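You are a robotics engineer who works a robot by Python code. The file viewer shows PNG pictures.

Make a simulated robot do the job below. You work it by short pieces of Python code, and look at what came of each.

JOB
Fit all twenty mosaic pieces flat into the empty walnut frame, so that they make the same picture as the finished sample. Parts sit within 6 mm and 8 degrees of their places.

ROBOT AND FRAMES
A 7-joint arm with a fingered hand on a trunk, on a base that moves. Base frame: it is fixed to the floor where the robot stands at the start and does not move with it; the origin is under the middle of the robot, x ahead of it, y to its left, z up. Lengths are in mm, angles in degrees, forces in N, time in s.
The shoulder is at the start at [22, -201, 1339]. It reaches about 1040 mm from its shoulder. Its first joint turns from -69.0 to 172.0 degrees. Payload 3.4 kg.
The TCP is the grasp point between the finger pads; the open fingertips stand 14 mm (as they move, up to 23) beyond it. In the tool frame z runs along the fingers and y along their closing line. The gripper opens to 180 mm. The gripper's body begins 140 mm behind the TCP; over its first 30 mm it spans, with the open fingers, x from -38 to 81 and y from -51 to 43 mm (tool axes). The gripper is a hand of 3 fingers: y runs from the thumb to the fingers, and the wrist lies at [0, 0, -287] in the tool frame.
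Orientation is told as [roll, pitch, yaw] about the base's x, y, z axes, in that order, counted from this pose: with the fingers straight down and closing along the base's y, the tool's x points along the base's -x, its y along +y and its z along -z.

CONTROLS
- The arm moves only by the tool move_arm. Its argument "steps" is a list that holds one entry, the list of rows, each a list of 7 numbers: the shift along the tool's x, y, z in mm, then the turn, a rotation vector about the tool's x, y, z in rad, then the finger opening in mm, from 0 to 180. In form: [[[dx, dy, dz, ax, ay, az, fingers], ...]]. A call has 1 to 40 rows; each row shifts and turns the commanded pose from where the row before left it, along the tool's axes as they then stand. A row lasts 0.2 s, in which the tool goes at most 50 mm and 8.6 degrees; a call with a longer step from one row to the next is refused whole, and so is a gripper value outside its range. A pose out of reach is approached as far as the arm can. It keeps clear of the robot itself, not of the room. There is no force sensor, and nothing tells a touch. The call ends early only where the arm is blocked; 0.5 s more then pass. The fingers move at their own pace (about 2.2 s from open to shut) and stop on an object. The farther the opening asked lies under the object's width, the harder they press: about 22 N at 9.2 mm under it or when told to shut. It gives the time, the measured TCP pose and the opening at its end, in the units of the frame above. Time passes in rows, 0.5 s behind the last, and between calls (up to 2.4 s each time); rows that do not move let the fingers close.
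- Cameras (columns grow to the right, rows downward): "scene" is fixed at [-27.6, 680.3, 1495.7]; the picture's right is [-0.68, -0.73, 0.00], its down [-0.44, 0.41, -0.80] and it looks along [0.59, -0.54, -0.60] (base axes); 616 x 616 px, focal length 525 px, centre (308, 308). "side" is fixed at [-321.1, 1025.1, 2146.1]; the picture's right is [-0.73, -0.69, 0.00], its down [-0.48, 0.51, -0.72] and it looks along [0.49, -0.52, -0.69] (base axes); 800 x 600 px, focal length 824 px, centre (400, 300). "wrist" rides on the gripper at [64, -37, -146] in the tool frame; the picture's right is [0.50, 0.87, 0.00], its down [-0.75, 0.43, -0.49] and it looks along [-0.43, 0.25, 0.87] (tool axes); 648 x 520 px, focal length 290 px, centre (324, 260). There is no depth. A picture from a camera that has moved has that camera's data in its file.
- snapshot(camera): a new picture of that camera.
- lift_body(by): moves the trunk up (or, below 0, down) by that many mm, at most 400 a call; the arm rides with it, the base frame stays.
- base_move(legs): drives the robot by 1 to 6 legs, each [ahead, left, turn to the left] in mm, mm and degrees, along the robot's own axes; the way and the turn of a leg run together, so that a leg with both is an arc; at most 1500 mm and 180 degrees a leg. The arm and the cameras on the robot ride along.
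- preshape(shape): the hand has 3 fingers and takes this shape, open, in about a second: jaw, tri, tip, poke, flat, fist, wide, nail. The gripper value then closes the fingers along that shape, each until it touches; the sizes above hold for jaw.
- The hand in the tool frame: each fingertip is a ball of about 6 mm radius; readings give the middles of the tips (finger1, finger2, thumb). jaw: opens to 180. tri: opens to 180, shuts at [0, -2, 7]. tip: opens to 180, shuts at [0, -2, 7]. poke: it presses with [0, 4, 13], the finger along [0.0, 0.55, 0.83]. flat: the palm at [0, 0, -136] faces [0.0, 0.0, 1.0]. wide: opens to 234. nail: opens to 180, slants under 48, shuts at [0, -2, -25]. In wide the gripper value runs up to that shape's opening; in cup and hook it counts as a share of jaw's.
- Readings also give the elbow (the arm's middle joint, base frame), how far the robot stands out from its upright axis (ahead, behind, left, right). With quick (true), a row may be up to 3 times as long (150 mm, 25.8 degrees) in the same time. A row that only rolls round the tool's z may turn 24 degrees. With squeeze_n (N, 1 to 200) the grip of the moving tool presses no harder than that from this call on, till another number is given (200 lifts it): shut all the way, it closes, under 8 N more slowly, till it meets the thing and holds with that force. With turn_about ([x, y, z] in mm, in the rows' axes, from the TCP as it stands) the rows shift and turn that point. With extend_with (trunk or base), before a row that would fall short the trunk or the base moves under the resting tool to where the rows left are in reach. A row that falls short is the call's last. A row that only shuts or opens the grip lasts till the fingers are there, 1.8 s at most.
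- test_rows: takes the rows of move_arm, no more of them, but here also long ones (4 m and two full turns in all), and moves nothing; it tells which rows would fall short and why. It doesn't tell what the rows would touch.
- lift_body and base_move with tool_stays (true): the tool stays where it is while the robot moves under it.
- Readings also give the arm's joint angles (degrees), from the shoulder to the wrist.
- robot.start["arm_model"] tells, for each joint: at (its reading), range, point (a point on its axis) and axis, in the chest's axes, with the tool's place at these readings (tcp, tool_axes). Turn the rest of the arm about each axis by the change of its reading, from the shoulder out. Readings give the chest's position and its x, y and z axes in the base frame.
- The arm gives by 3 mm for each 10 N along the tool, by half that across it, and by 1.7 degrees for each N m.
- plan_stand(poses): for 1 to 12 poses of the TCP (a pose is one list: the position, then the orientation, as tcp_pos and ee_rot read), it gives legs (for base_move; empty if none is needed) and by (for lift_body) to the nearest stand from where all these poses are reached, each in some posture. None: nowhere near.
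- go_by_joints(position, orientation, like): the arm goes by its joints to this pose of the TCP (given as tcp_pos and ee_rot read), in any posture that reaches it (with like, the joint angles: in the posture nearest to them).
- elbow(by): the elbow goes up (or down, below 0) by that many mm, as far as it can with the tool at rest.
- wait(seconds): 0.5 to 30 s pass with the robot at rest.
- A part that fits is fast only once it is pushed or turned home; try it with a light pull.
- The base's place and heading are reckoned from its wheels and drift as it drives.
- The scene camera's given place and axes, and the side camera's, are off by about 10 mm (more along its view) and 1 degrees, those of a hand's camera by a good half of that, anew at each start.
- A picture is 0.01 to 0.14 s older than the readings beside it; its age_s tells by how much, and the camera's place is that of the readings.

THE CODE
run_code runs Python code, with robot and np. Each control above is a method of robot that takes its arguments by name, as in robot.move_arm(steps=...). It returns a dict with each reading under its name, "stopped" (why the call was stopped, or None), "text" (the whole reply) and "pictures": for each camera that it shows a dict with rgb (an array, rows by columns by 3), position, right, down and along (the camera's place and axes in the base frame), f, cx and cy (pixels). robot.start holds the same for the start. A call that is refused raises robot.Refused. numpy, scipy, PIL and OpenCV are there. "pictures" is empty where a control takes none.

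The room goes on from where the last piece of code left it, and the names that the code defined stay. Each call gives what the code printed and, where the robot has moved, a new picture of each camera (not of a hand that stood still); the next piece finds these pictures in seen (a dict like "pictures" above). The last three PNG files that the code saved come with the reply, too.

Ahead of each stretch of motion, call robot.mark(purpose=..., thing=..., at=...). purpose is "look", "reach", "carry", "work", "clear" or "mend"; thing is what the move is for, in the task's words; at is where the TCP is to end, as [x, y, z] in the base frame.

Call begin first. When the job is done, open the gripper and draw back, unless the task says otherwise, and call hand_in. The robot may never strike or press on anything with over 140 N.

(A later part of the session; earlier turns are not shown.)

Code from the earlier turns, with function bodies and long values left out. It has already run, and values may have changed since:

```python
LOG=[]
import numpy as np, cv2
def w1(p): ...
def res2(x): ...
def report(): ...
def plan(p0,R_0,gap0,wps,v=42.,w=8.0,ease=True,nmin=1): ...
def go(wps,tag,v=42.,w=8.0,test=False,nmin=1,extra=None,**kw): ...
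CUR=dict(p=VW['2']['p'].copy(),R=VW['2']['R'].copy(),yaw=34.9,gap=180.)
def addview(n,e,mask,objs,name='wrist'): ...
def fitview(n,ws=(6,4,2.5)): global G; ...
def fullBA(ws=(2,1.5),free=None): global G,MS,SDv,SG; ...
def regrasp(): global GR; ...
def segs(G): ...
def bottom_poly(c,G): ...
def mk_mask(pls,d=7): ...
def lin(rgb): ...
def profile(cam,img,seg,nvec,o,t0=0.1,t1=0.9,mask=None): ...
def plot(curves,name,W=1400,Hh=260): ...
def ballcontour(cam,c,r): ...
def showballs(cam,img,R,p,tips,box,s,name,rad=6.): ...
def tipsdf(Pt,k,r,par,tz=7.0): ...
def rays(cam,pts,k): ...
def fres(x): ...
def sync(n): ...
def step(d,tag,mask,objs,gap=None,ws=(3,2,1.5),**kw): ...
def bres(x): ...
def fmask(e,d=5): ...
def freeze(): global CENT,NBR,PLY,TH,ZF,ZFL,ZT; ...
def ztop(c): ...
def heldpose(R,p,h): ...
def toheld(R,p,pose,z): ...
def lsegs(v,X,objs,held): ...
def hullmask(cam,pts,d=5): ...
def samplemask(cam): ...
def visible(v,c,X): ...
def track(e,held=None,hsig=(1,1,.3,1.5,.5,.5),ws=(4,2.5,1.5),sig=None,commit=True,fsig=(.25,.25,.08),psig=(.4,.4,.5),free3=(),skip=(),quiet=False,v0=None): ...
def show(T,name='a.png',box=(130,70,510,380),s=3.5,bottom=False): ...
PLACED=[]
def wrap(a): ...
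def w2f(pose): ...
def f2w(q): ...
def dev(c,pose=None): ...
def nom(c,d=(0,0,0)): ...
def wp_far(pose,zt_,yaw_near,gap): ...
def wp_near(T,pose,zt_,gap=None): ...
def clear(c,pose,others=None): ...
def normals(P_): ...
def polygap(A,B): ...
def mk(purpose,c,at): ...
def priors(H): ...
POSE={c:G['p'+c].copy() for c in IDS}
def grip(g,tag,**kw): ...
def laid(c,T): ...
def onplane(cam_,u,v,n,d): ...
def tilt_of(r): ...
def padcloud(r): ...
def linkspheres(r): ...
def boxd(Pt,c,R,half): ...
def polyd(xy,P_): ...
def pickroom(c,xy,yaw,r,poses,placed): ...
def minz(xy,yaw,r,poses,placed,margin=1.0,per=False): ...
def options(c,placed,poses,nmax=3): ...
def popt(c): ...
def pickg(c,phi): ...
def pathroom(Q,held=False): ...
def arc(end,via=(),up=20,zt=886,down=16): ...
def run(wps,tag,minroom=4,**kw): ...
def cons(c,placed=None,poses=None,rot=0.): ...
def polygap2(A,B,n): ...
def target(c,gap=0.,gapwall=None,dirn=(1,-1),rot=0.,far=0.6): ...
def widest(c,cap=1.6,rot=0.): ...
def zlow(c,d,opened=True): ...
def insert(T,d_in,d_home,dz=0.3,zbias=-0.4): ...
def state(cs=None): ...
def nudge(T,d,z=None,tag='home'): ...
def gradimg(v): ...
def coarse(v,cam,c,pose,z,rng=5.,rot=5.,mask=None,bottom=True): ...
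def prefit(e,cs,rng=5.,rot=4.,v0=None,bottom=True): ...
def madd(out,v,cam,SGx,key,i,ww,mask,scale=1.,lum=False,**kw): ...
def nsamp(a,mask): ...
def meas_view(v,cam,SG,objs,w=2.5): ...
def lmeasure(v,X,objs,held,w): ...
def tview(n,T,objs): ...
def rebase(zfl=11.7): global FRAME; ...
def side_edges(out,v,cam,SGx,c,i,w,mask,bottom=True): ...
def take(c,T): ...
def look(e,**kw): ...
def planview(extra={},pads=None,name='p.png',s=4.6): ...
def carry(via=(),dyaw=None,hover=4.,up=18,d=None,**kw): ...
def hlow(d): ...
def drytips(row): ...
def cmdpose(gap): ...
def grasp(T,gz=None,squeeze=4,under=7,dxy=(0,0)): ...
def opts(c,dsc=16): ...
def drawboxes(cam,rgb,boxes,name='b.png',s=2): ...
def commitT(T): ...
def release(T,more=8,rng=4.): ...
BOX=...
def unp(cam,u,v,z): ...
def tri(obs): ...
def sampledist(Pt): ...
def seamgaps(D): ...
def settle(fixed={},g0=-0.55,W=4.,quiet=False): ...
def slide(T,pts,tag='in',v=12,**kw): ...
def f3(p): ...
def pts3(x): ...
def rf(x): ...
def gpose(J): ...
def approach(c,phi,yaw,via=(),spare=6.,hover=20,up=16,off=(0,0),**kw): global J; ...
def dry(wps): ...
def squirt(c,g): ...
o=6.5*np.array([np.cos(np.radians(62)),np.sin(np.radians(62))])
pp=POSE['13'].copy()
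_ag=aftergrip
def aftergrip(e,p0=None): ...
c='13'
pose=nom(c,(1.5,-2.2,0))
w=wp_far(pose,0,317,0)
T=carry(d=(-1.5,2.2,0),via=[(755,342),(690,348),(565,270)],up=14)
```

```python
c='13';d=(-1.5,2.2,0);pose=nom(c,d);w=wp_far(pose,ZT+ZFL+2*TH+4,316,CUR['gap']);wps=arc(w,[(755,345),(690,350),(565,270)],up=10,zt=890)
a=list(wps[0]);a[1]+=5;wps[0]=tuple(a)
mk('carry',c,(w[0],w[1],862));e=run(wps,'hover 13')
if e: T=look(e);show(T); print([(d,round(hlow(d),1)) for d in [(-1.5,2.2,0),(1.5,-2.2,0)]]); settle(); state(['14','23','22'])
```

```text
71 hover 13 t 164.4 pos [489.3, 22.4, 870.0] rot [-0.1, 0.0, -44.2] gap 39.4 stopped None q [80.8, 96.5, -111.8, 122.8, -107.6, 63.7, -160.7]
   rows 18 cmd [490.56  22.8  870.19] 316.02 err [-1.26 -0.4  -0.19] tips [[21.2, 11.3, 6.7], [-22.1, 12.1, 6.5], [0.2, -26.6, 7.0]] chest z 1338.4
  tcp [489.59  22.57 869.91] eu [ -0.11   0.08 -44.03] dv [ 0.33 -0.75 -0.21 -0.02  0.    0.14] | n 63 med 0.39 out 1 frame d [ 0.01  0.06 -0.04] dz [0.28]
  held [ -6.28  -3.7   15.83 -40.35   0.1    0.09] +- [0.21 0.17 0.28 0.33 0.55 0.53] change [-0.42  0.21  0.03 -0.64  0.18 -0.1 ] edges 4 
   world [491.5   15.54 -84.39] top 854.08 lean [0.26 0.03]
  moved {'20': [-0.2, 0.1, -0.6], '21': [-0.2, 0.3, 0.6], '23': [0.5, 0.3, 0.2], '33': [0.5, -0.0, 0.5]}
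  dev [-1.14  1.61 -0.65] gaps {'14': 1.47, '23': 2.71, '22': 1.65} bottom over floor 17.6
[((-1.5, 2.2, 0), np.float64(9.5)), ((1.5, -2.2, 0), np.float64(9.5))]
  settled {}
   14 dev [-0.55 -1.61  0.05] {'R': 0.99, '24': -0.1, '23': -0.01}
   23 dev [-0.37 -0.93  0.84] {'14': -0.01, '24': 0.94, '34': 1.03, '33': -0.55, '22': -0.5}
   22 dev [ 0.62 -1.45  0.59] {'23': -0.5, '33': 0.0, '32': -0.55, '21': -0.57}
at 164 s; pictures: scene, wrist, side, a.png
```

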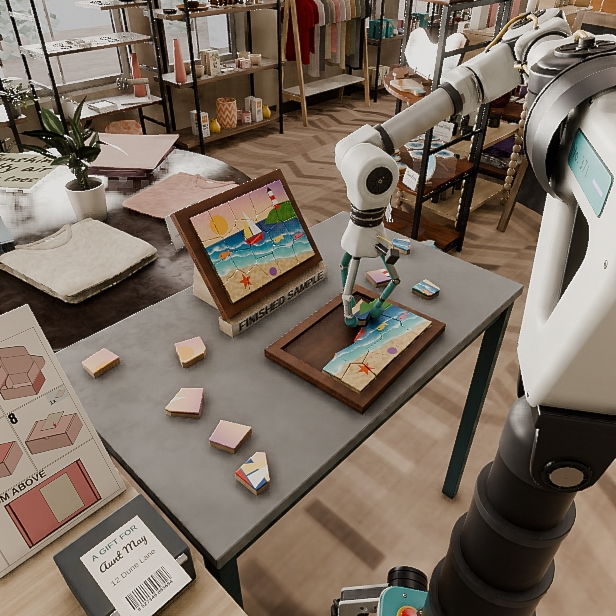

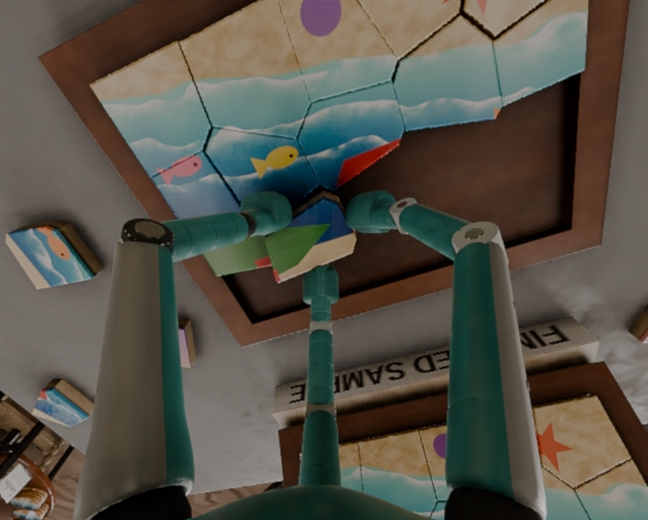

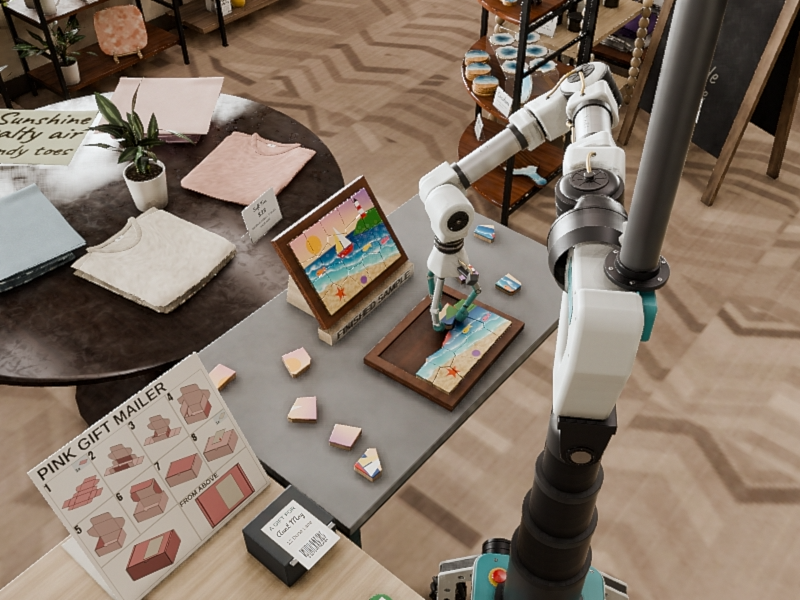

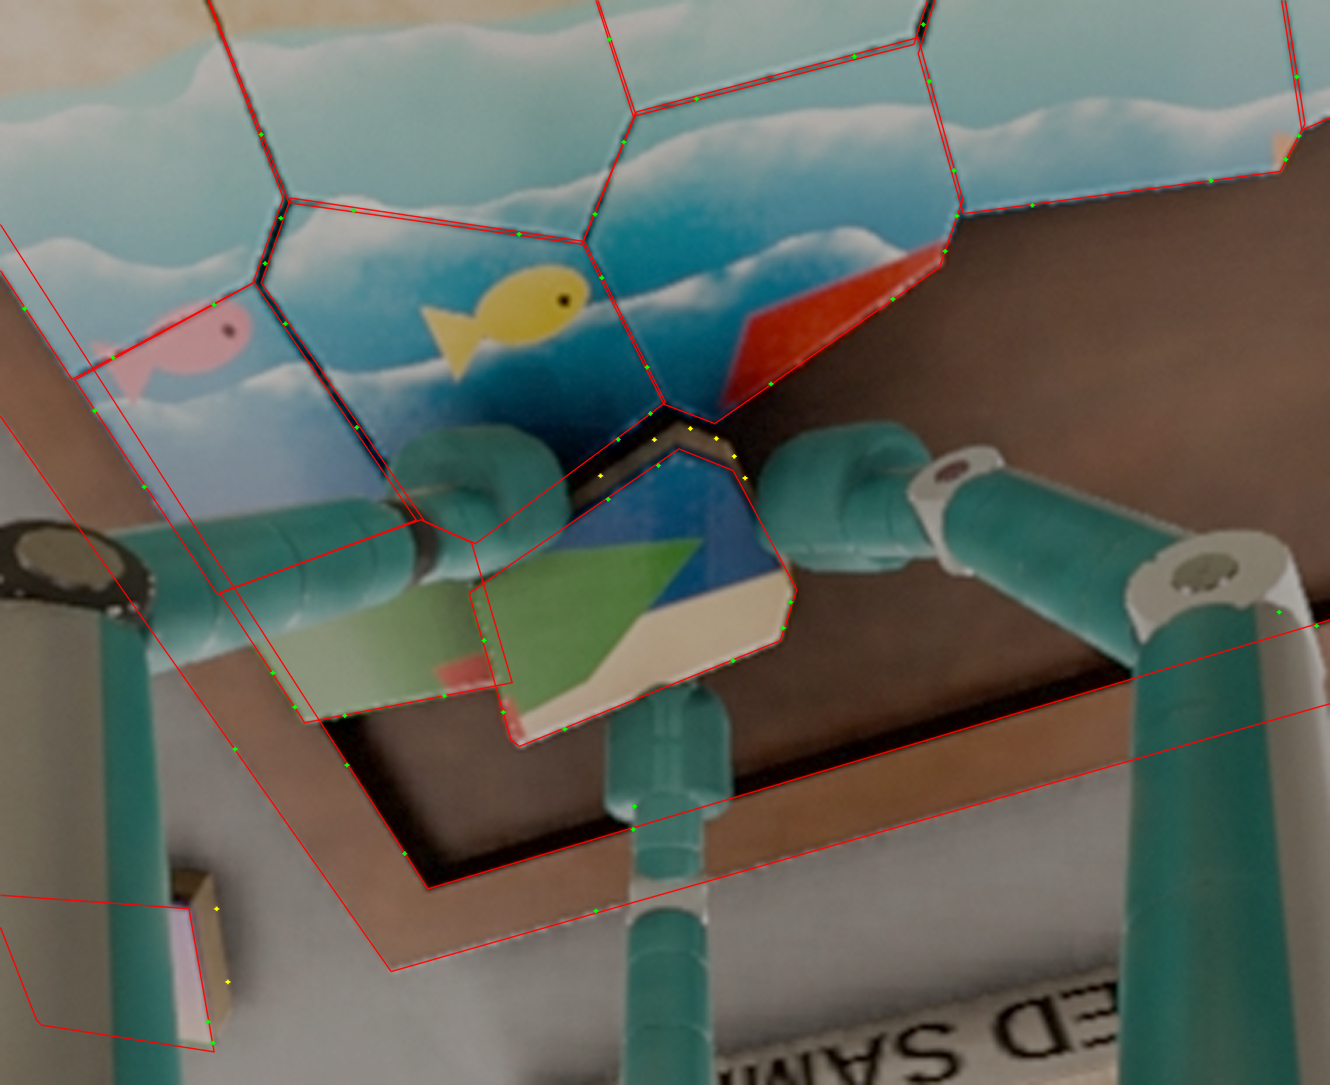

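```python
T=slide(T,[((-1.2,1.7,0),10.3),((1.6,-2.3,0),10.3)]); show(T); state(['14','23','22','24'])
```

```text
72 in 13 t 165.4 pos [487.1, 19.8, 861.4] rot [-0.1, 0.1, -43.6] gap 39.3 stopped None q [79.9, 96.3, -112.4, 122.6, -108.4, 62.3, -160.9]
   rows 3 tips [[21.2, 11.3, 6.7], [-22.1, 12.1, 6.5], [0.2, -26.6, 7.0]]
  settled {'14': [0.7, -0.1, 0.1]}
  tcp [486.21  20.03 862.29] eu [ -0.17   0.11 -43.58] dv [-0.63 -0.2   0.59 -0.02  0.03  0.05] | n 59 med 0.33 out 0 frame d [ 0.06  0.09 -0.  ] dz [0.21]
  held [ -6.8   -3.64  15.91 -39.92  -0.09   0.36] +- [0.2  0.18 0.29 0.33 0.54 0.5 ] change [-0.53  0.07  0.11  0.43 -0.11  0.22] edges 6 
   world [488.57  12.7  -83.51] top 846.37 lean [ 0.39 -0.27]
  moved {'23': [-0.1, -0.4, -0.1], '24': [0.2, -0.2, -0.4], '33': [-0.2, -0.0, -0.5]}
  dev [ 1.45 -1.67  0.23] gaps {'14': -0.86, '23': -0.26, '22': 1.0} bottom over floor 9.9
  settled {}
   14 dev [ 0.26 -1.76  0.25] {'R': 0.12, '24': -0.28, '23': 0.3}
   23 dev [ 0.2  -1.29  0.52] {'14': 0.3, '24': 0.7, '34': 0.57, '33': -0.47, '22': 0.17}
   22 dev [ 0.54 -1.5   0.67] {'23': 0.17, '33': 0.37, '32': -0.54, '21': -0.57}
   24 dev [ 0.56 -0.99  0.03] {'14': -0.28, 'R': -0.11, '34': 0.25, '23': 0.7}
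at 165 s; pictures: scene, wrist, side, a.png
```

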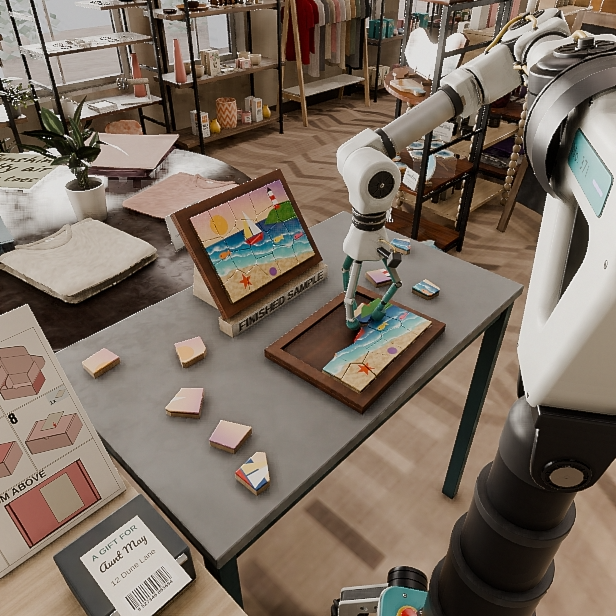

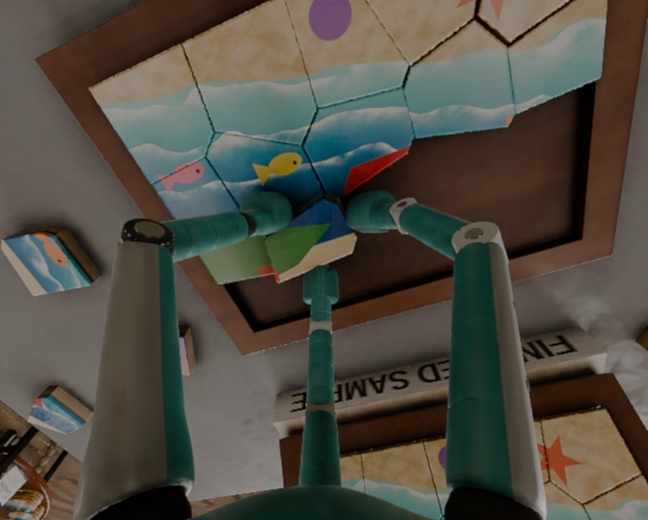

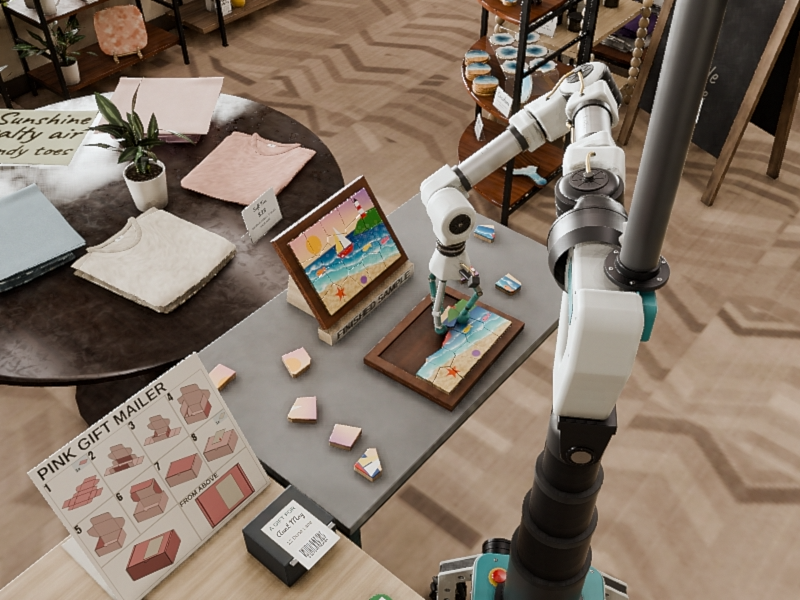

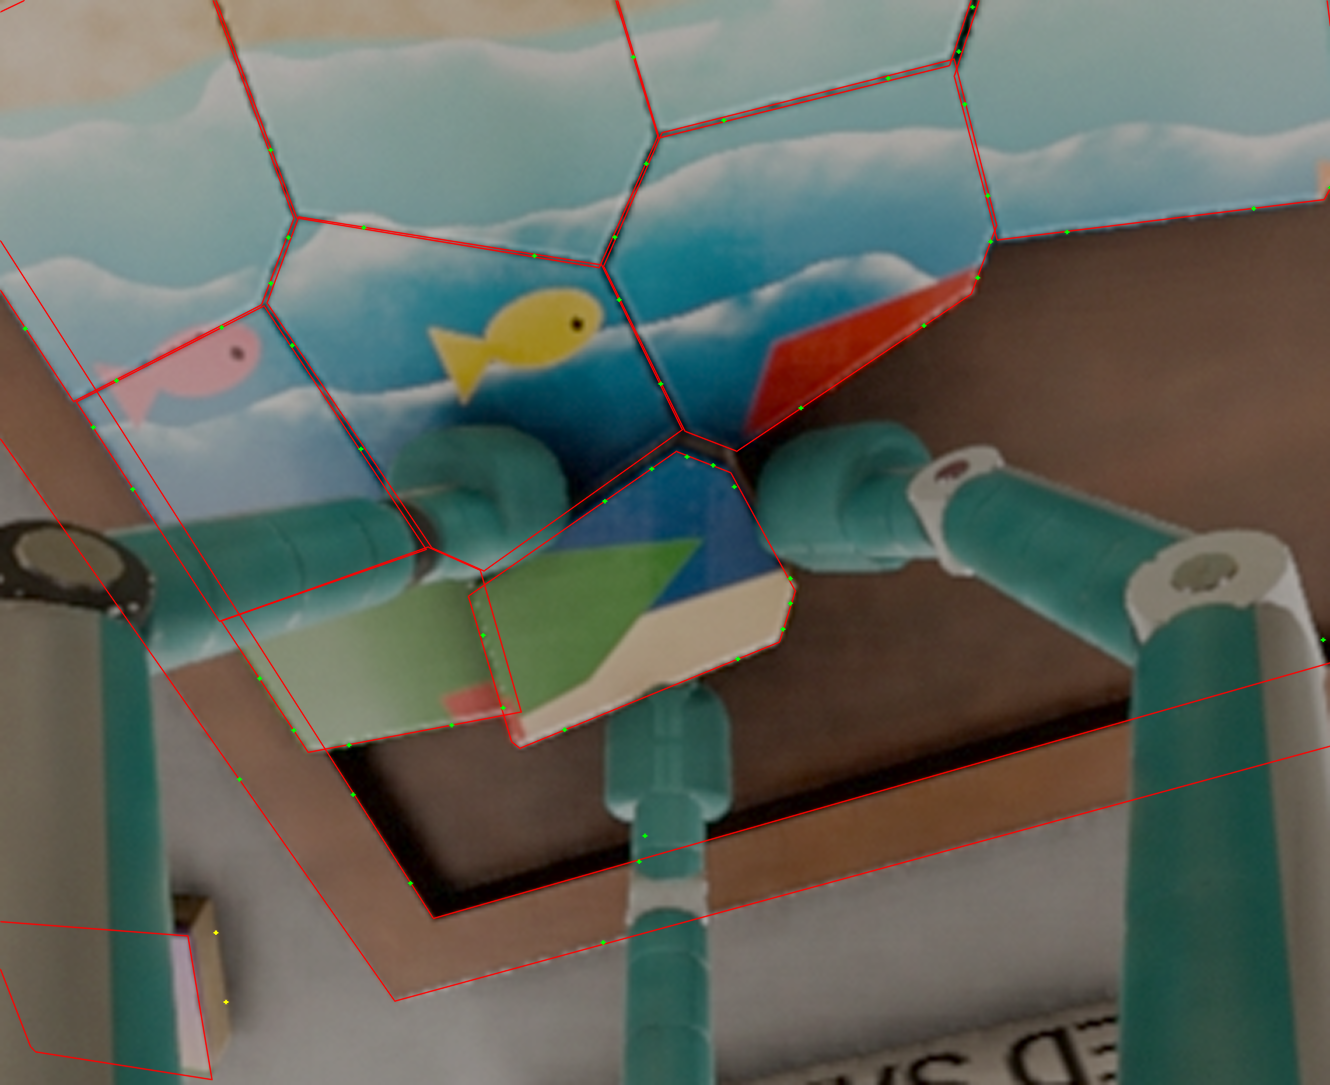

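```python
T=release(T); settle(); show(T); opts('12',22); print([(p,np.round(squirt('12',pickg('12',p)),2)) for p in (58,62,66,70,74)])
```

```text
73 open 13 t 166.5 pos [486.9, 19.7, 861.4] rot [-0.2, 0.1, -43.6] gap 46.6 stopped None q [79.8, 96.4, -112.4, 122.6, -108.4, 62.4, -160.9]
   tips [[25.0, 13.8, 6.9], [-26.2, 15.2, 7.1], [0.1, -29.9, 7.2]]
  coarse 13 [ 1.2 -0.4 -1. ]
  tcp [486.    19.93 862.24] eu [ -0.22   0.13 -43.59] dv [-0.63 -0.2   0.57  0.01  0.02  0.04] | n 59 med 0.26 out 0 frame d [ 0.04  0.03 -0.  ] dz [0.1]
  moved {'13': [-0.4, 0.6, 1.0]}
   13 dev [ 1.39 -0.89  0.22] {'14': -0.45, '23': 0.79, '22': 1.58}
  settled {}
phi  62 r 27.5 mg 17.8 off [ 5. 16. 17.] sc 20 drop [-4.8 -4.8  9.1] | 82->188 (thumb 182) room 0 03; 202->308 (thumb 302) room -0 03; 322->428 (thumb 62) room -0 03; 
phi  58 r 27.6 mg 16.7 off [ 9. 20. 13.] sc 24 drop [-4.8 -4.8  9.1] | 78->184 (thumb 178) room 0 03; 198->304 (thumb 298) room 1 03; 318->424 (thumb 58) room 1 03; 
phi  66 r 27.5 mg 15.9 off [ 1. 12. 21.] sc 25 drop [-4.8 -4.8  9.1] | 86->192 (thumb 186) room -0 03; 206->312 (thumb 306) room 0 03; 326->432 (thumb 66) room 1 03; 
phi  54 r 27.8 mg 15.2 off [13. 24.  9.] sc 29 drop [-4.8 -4.8  9.1] | 74->180 (thumb 174) room 1 03; 194->300 (thumb 294) room 1 03; 314->420 (thumb 54) room 2 03; 
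phi  70 r 27.7 mg 13.5 off [ 3.  8. 25.] sc 31 drop [-4.8 -4.8  9.1] | 90->196 (thumb 190) room 3 03; 210->316 (thumb 310) room 2 03; 330->436 (thumb 70) room 2 03; 
phi  50 r 28.2 mg 12.6 off [17. 28.  5.] sc 35 drop [-4.8 -4.8  9.1] | 70->176 (thumb 170) room 2 03; 190->296 (thumb 290) room 2 03; 310->416 (thumb 50) room 3 03; 
phi  74 r 28.0 mg 11.0 off [ 7.  4. 29.] sc 36 drop [-4.8 -4.8  9.1] | 94->200 (thumb 194) room 5 03; 214->320 (thumb 314) room 4 03; 334->440 (thumb 74) room 4 03; 
phi  46 r 28.7 mg 10.0 off [21. 32.  1.] sc 41 drop [-4.8  3.3  9.1] | 66->172 (thumb 166) room 3 03; 186->292 (thumb 286) room 3 03; 306->412 (thumb 46) room 4 03; 
[(58, array([0.3 , 0.37])), (62, array([0.3 , 0.37])), (66, array([0.3 , 0.37])), (70, array([0.3 , 0.37])), (74, array([0.3 , 0.37]))]
at 167 s; pictures: scene, wrist, side, a.png
```

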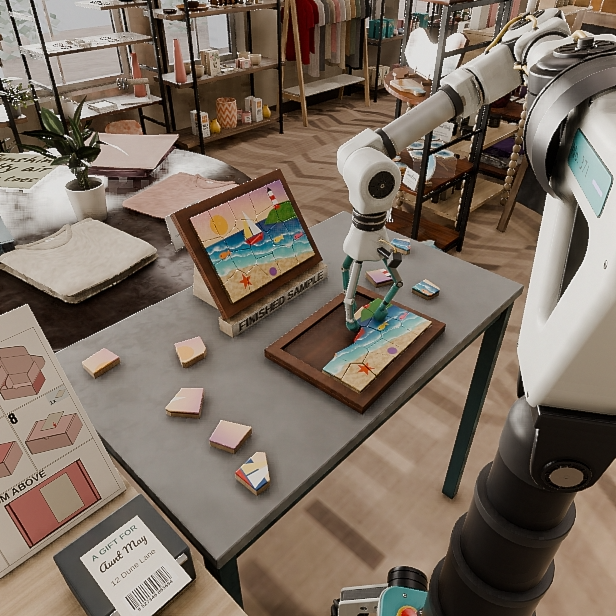

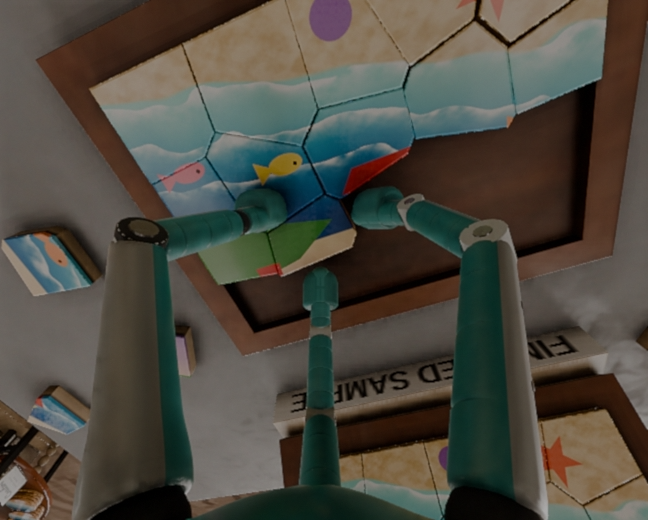

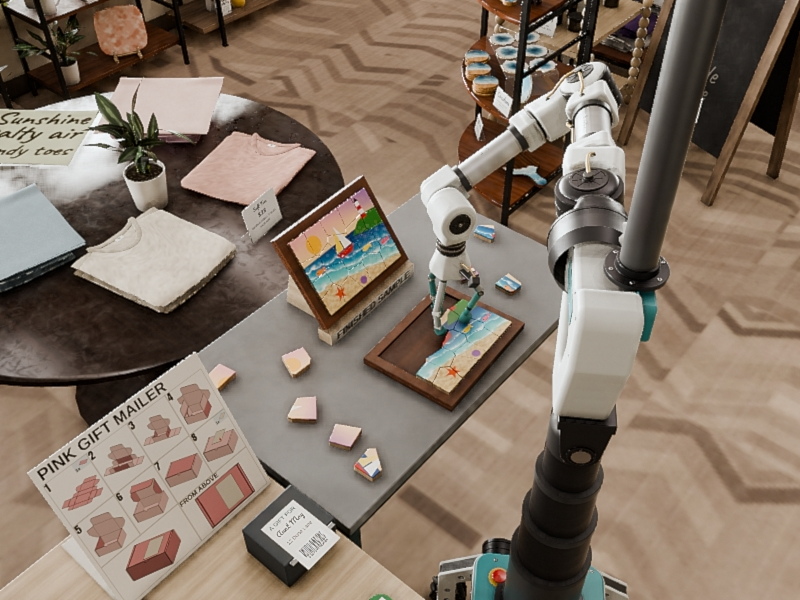

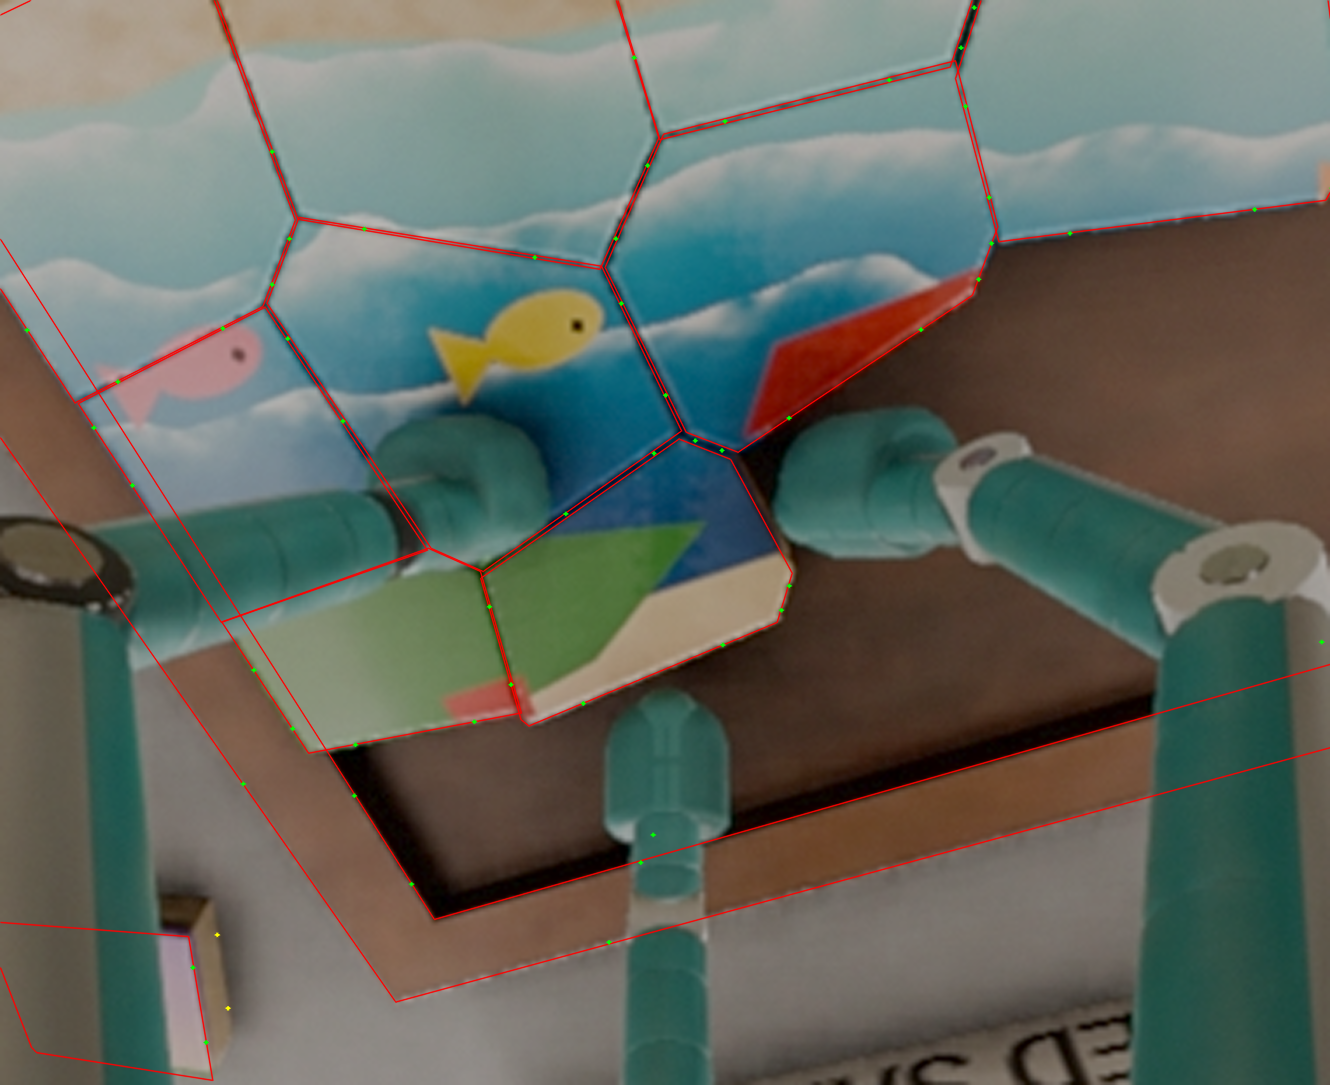

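```python
T=approach('12',64,204,spare=4.5,off=(-1.3,0.3))
if T: show(T); print(LOG[-1]['elbow']); xy,y=gpose(J); print(pickroom('12',xy,y,J['g']['r']+4.5,POSE,PLACED))
```

```text
room (np.float64(1.8954629800819465), '03') yaw 204.31480621353825 open 52.0224813194815
74 above 12 t 170.4 pos [360.3, 404.8, 860.2] rot [0.1, -0.1, -155.7] gap 51.6 stopped None q [72.8, 29.2, -98.7, 108.0, -110.3, 79.1, 2.3]
   rows 17 cmd [360.1  403.12 860.96] 204.31 err [ 0.2   1.68 -0.76] tips [[27.7, 15.8, 7.3], [-28.1, 15.5, 8.2], [-0.1, -31.5, 7.1]] chest z 1339.7
  coarse 12 [-0.4  0.4 -1. ]
  tcp [360.19 404.83 860.59] eu [   0.06   -0.02 -155.61] dv [ 1.12  0.3  -0.31  0.1  -0.03  0.03] | n 30 med 0.34 out 0 frame d [-0.08  0.02  0.01] dz [-0.09]
  moved {'12': [-0.0, -0.3, 0.9]}
[544.4, 112.2, 1228.0]
(np.float64(2.211713164241258), '03')
at 170 s; pictures: scene, wrist, side, a.png
```

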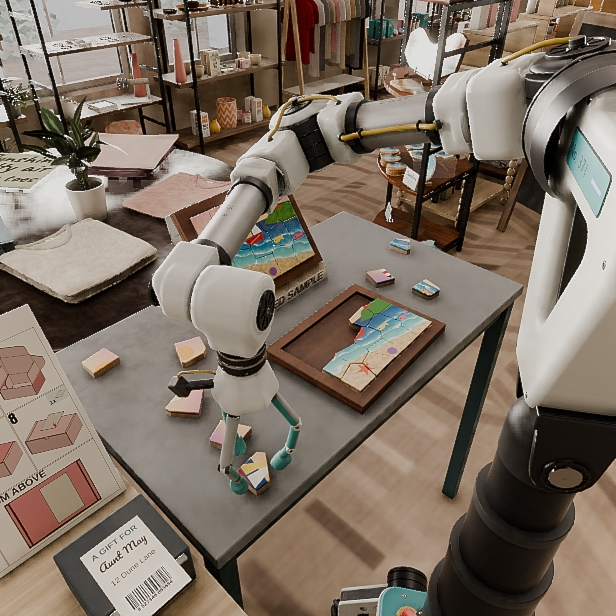

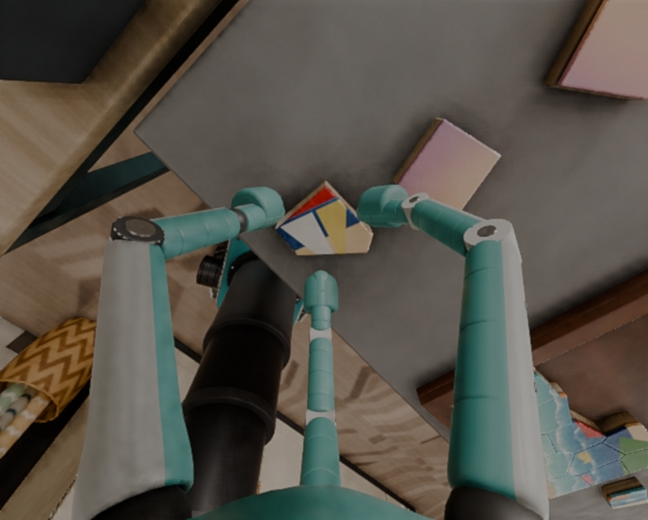

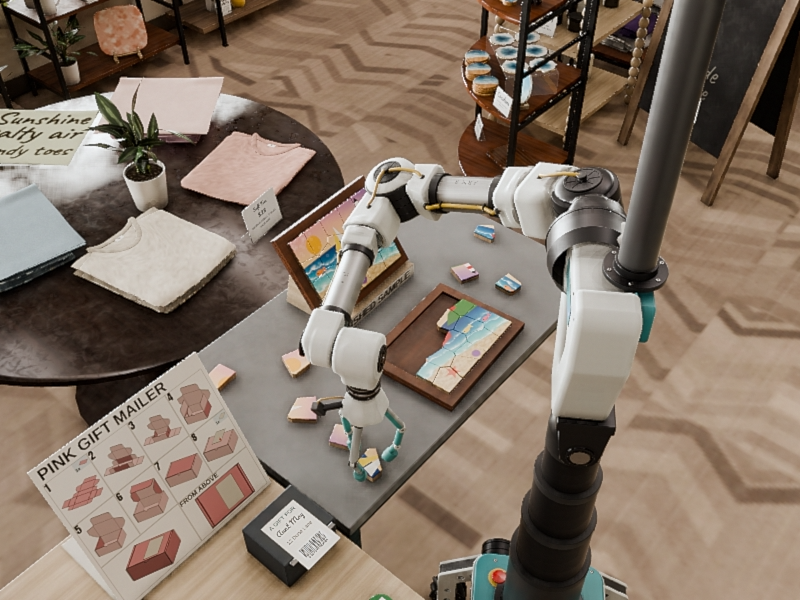

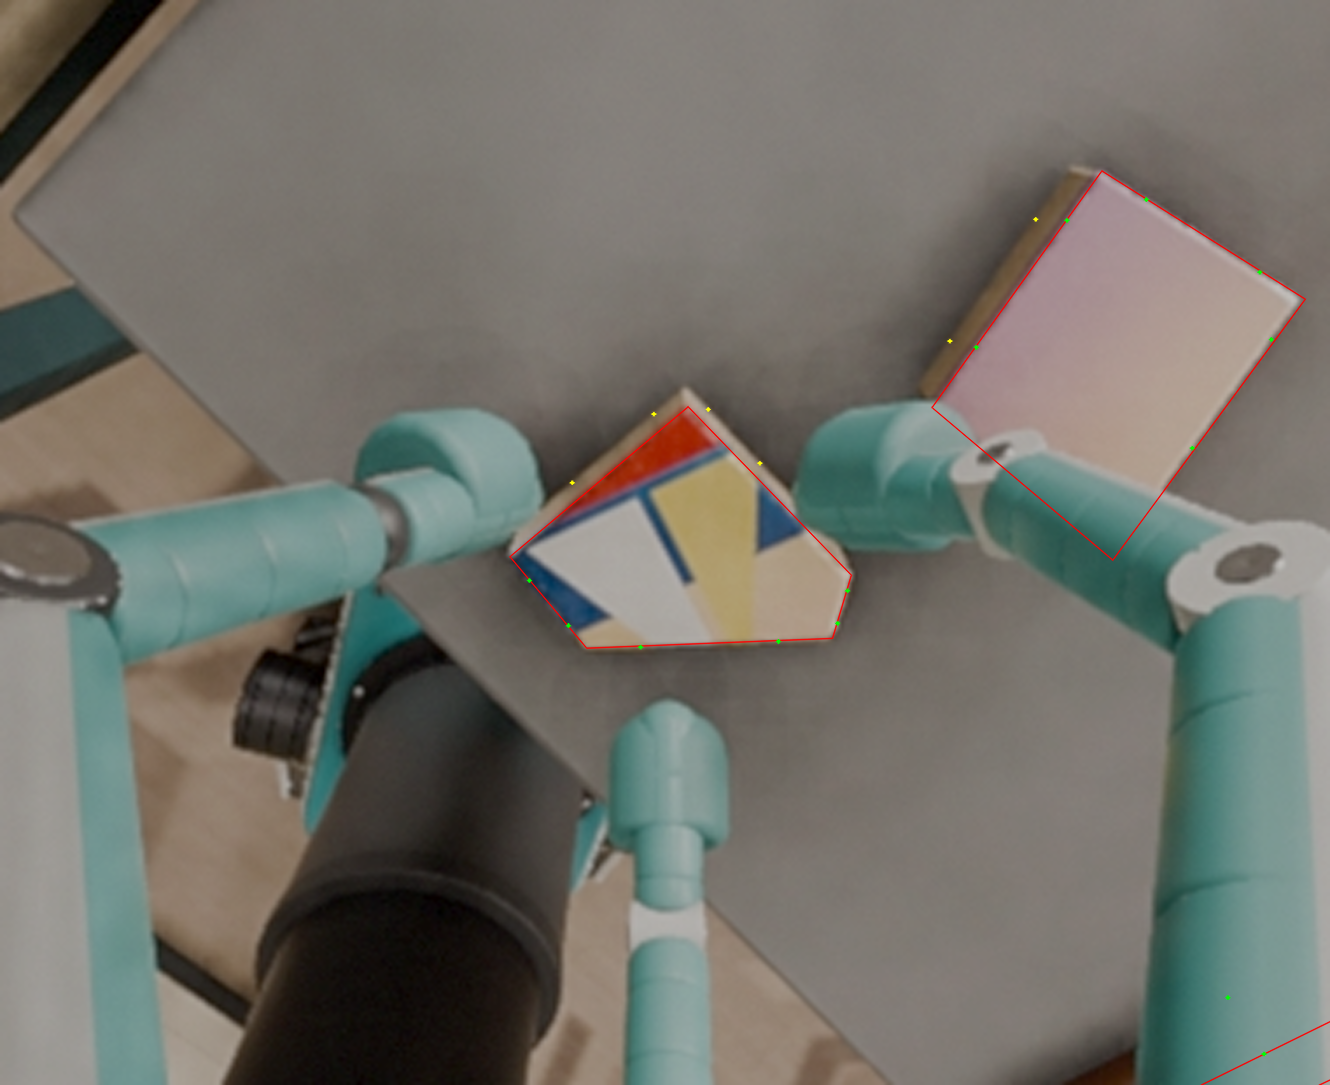

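```python
T=grasp(T,gz=16.6);show(T,box=(245,160,395,305),s=6,bottom=True)
c='12';print(cons(c));print(widest(c),target(c,-.4,1.));pose=nom(c,(2,-2.2,0));w=wp_far(pose,0,310,0);print(w)
planview({c:pose},(np.array(w[:2]),w[3],J['g']['r']-2.8))
```

```text
75 grip 12 t 172.6 pos [360.3, 401.5, 842.4] rot [0.1, -0.1, -156.0] gap 39.3 stopped None q [71.2, 29.2, -99.5, 106.7, -112.0, 77.7, 2.2]
   rows 6 cmd [359.58 401.55 841.44] 204.16 err [ 0.72 -0.05  0.96] tips [[23.3, 12.6, 6.8], [-22.1, 13.5, 6.7], [-0.3, -24.8, 6.7]] chest z 1339.8
  coarse 12 [ 0.4 -0.8  1. ]
  free fit z,tilt [ 1.48  0.36 -0.11] +- [1.08 1.05 1.39]
  tcp [360.37 402.98 842.29] eu [  -0.13    0.04 -156.04] dv [ 0.55  0.97 -0.51  0.25 -0.08  0.01] | n 29 med 0.37 out 0 frame d [0.03 0.01 0.  ] dz [-0.26]
  moved {'12': [-0.1, -0.2, -0.4]}
held [ -1.5    2.88  17.53 -33.08  -0.13  -0.04]
  grip centre in tool [-0.3   0.72 17.53] width 43.0 read 39.3 edges 5
[('13', array([0.99, 0.15]), np.float64(1.746650055641684)), ('22', array([ 0.25, -0.97]), np.float64(1.855740552732504))]
(array([ 0.18, -0.22,  0.  ]), np.float64(1.6)) [ 2.44 -1.7   0.  ]
(np.float64(476.2944231546052), np.float64(66.47252971678597), np.float64(17.52859453128482), np.float64(309.3408383221717), 0)
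at 173 s; pictures: scene, wrist, side, a.png, p.png
```

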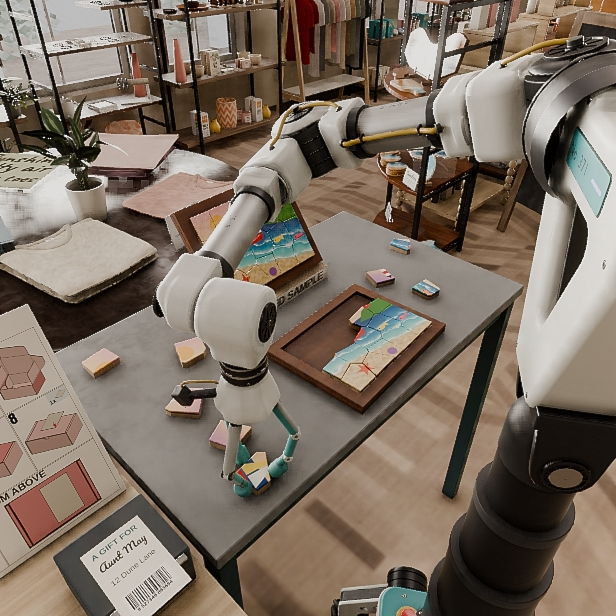

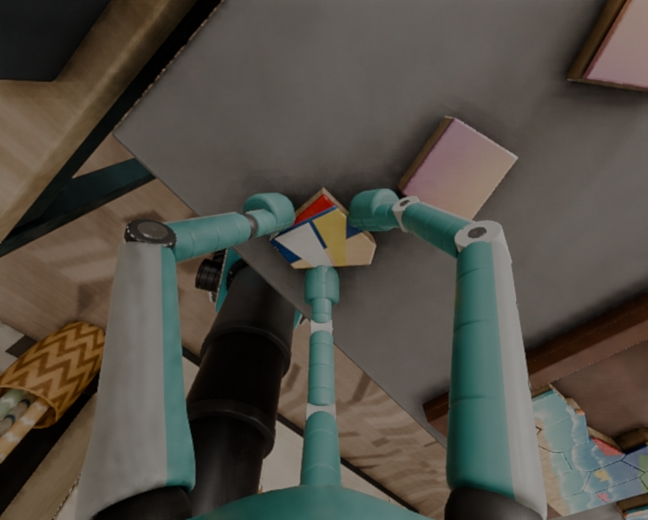

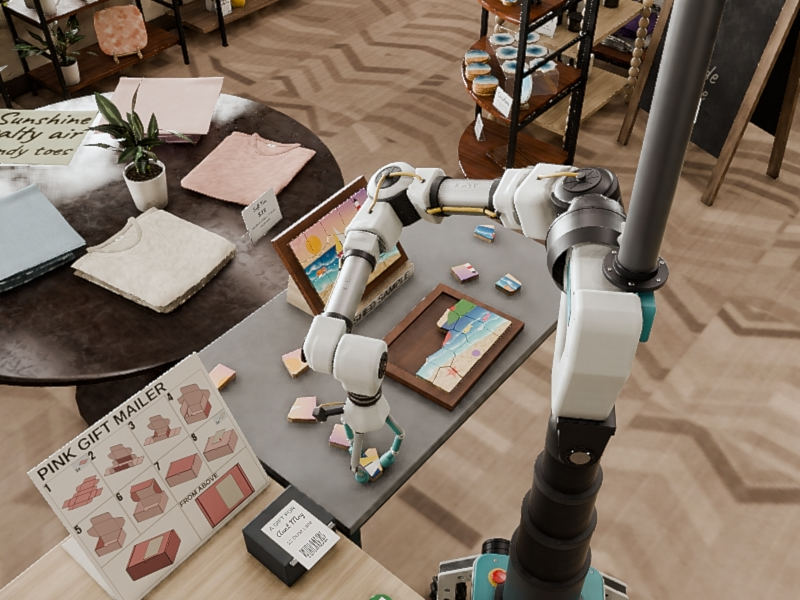

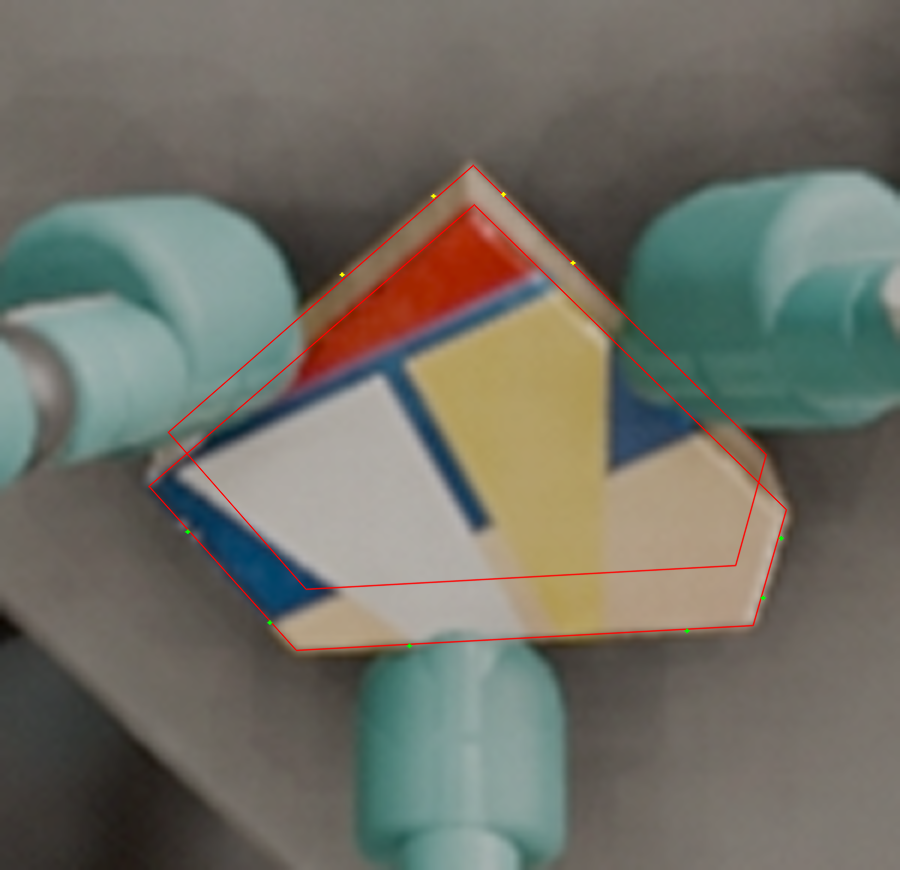

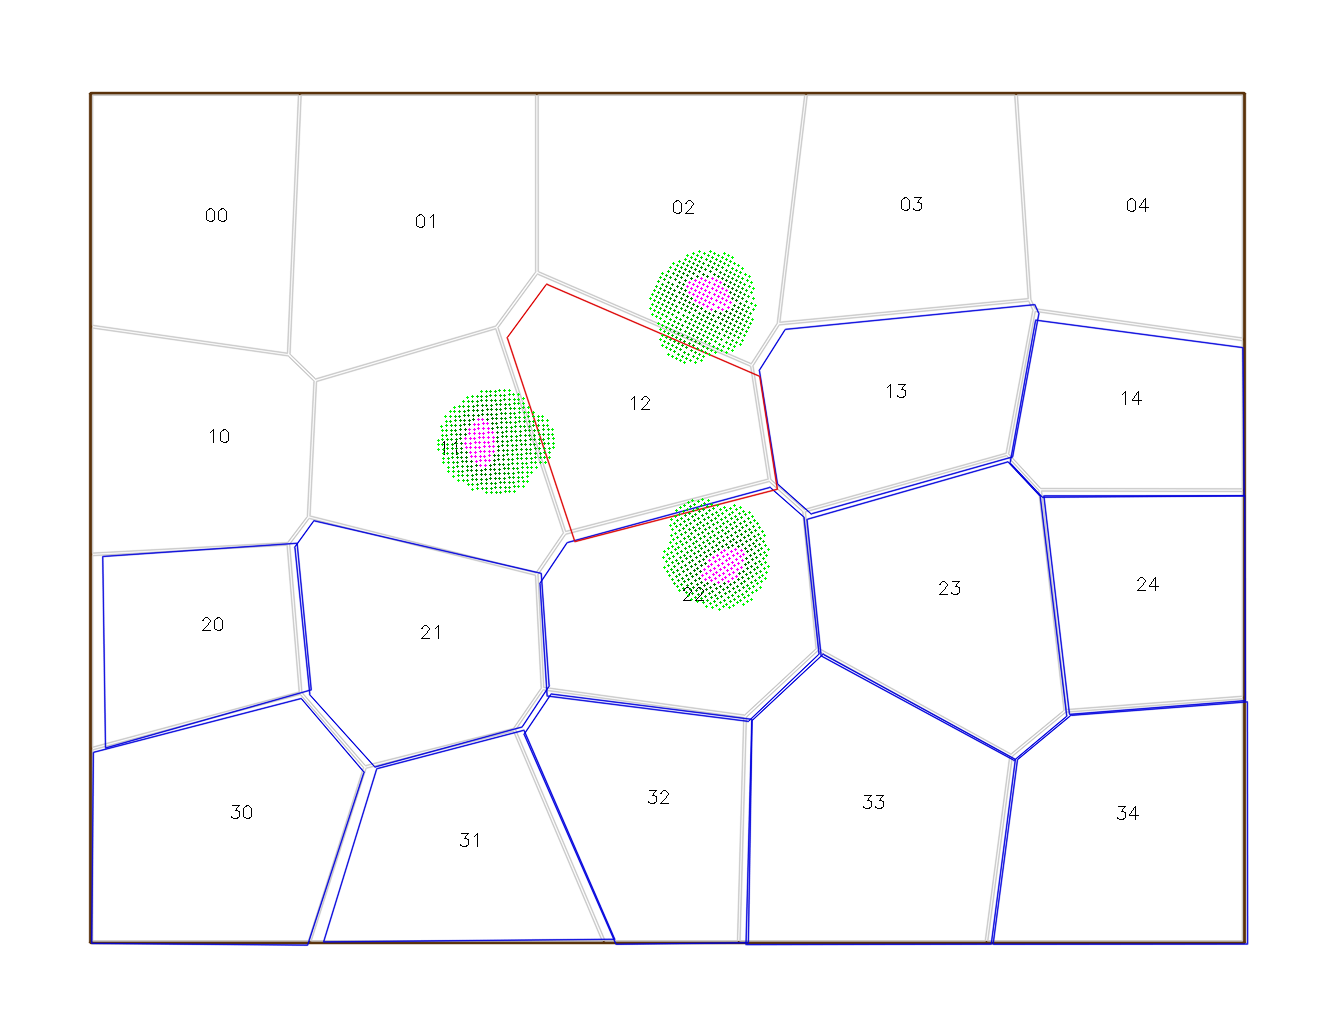

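```python
T=carry(d=(-0.8,1.0,0))
if T: show(T); print([(d,round(hlow(d),1)) for d in [(-0.8,1,0),(2.3,-2.1,0)]]); settle(); state(['13','22','21'])
```

```text
entry (-0.8, 1.0, 0) {'13': 2.38, '22': 3.03} home [ 2.32 -1.62  0.  ]
76 hover 12 t 176.3 pos [480.1, 69.3, 870.8] rot [0.0, -0.2, -50.5] gap 38.5 stopped None q [80.9, 88.9, -111.7, 124.6, -109.5, 65.2, -144.5]
   rows 16 cmd [479.17  69.6  871.92] 309.34 err [ 0.93 -0.3  -1.12] tips [[22.4, 12.3, 7.7], [-22.1, 13.5, 6.7], [-0.3, -24.8, 6.7]] chest z 1338.7
  tcp [479.59  69.5  870.84] eu [ -0.05  -0.12 -50.46] dv [ 0.23  0.42  0.21 -0.02  0.09  0.08] | n 66 med 0.24 out 0 frame d [-0.04  0.16 -0.03] dz [0.21]
  held [ -1.91   3.37  17.52 -33.07  -0.04   0.15] +- [0.19 0.19 0.28 0.29 0.49 0.51] change [-0.41  0.49 -0.01  0.01  0.09  0.19] edges 5 
   world [483.41  70.13 -83.53] top 853.32 lean [ 0.03 -0.02]
  moved {'30': [-0.1, -0.4, -0.0]}
  dev [-0.39  2.06  0.24] gaps {'13': 2.0, '22': 4.13} bottom over floor 16.9
[((-0.8, 1, 0), np.float64(7.8)), ((2.3, -2.1, 0), np.float64(7.8))]
  settled {}
   13 dev [ 1.59 -0.92  0.3 ] {'14': -0.47, '23': 0.81, '22': 1.56}
   22 dev [ 0.63 -1.49  0.64] {'13': 1.56, '23': 0.6, '33': 0.44, '32': -0.54, '21': -0.53}
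   21 dev [1.61 0.09 0.96] {'22': -0.53, '32': 1.39, '31': 0.64, '30': 1.74, '20': -0.56}
at 176 s; pictures: scene, wrist, side, a.png
```

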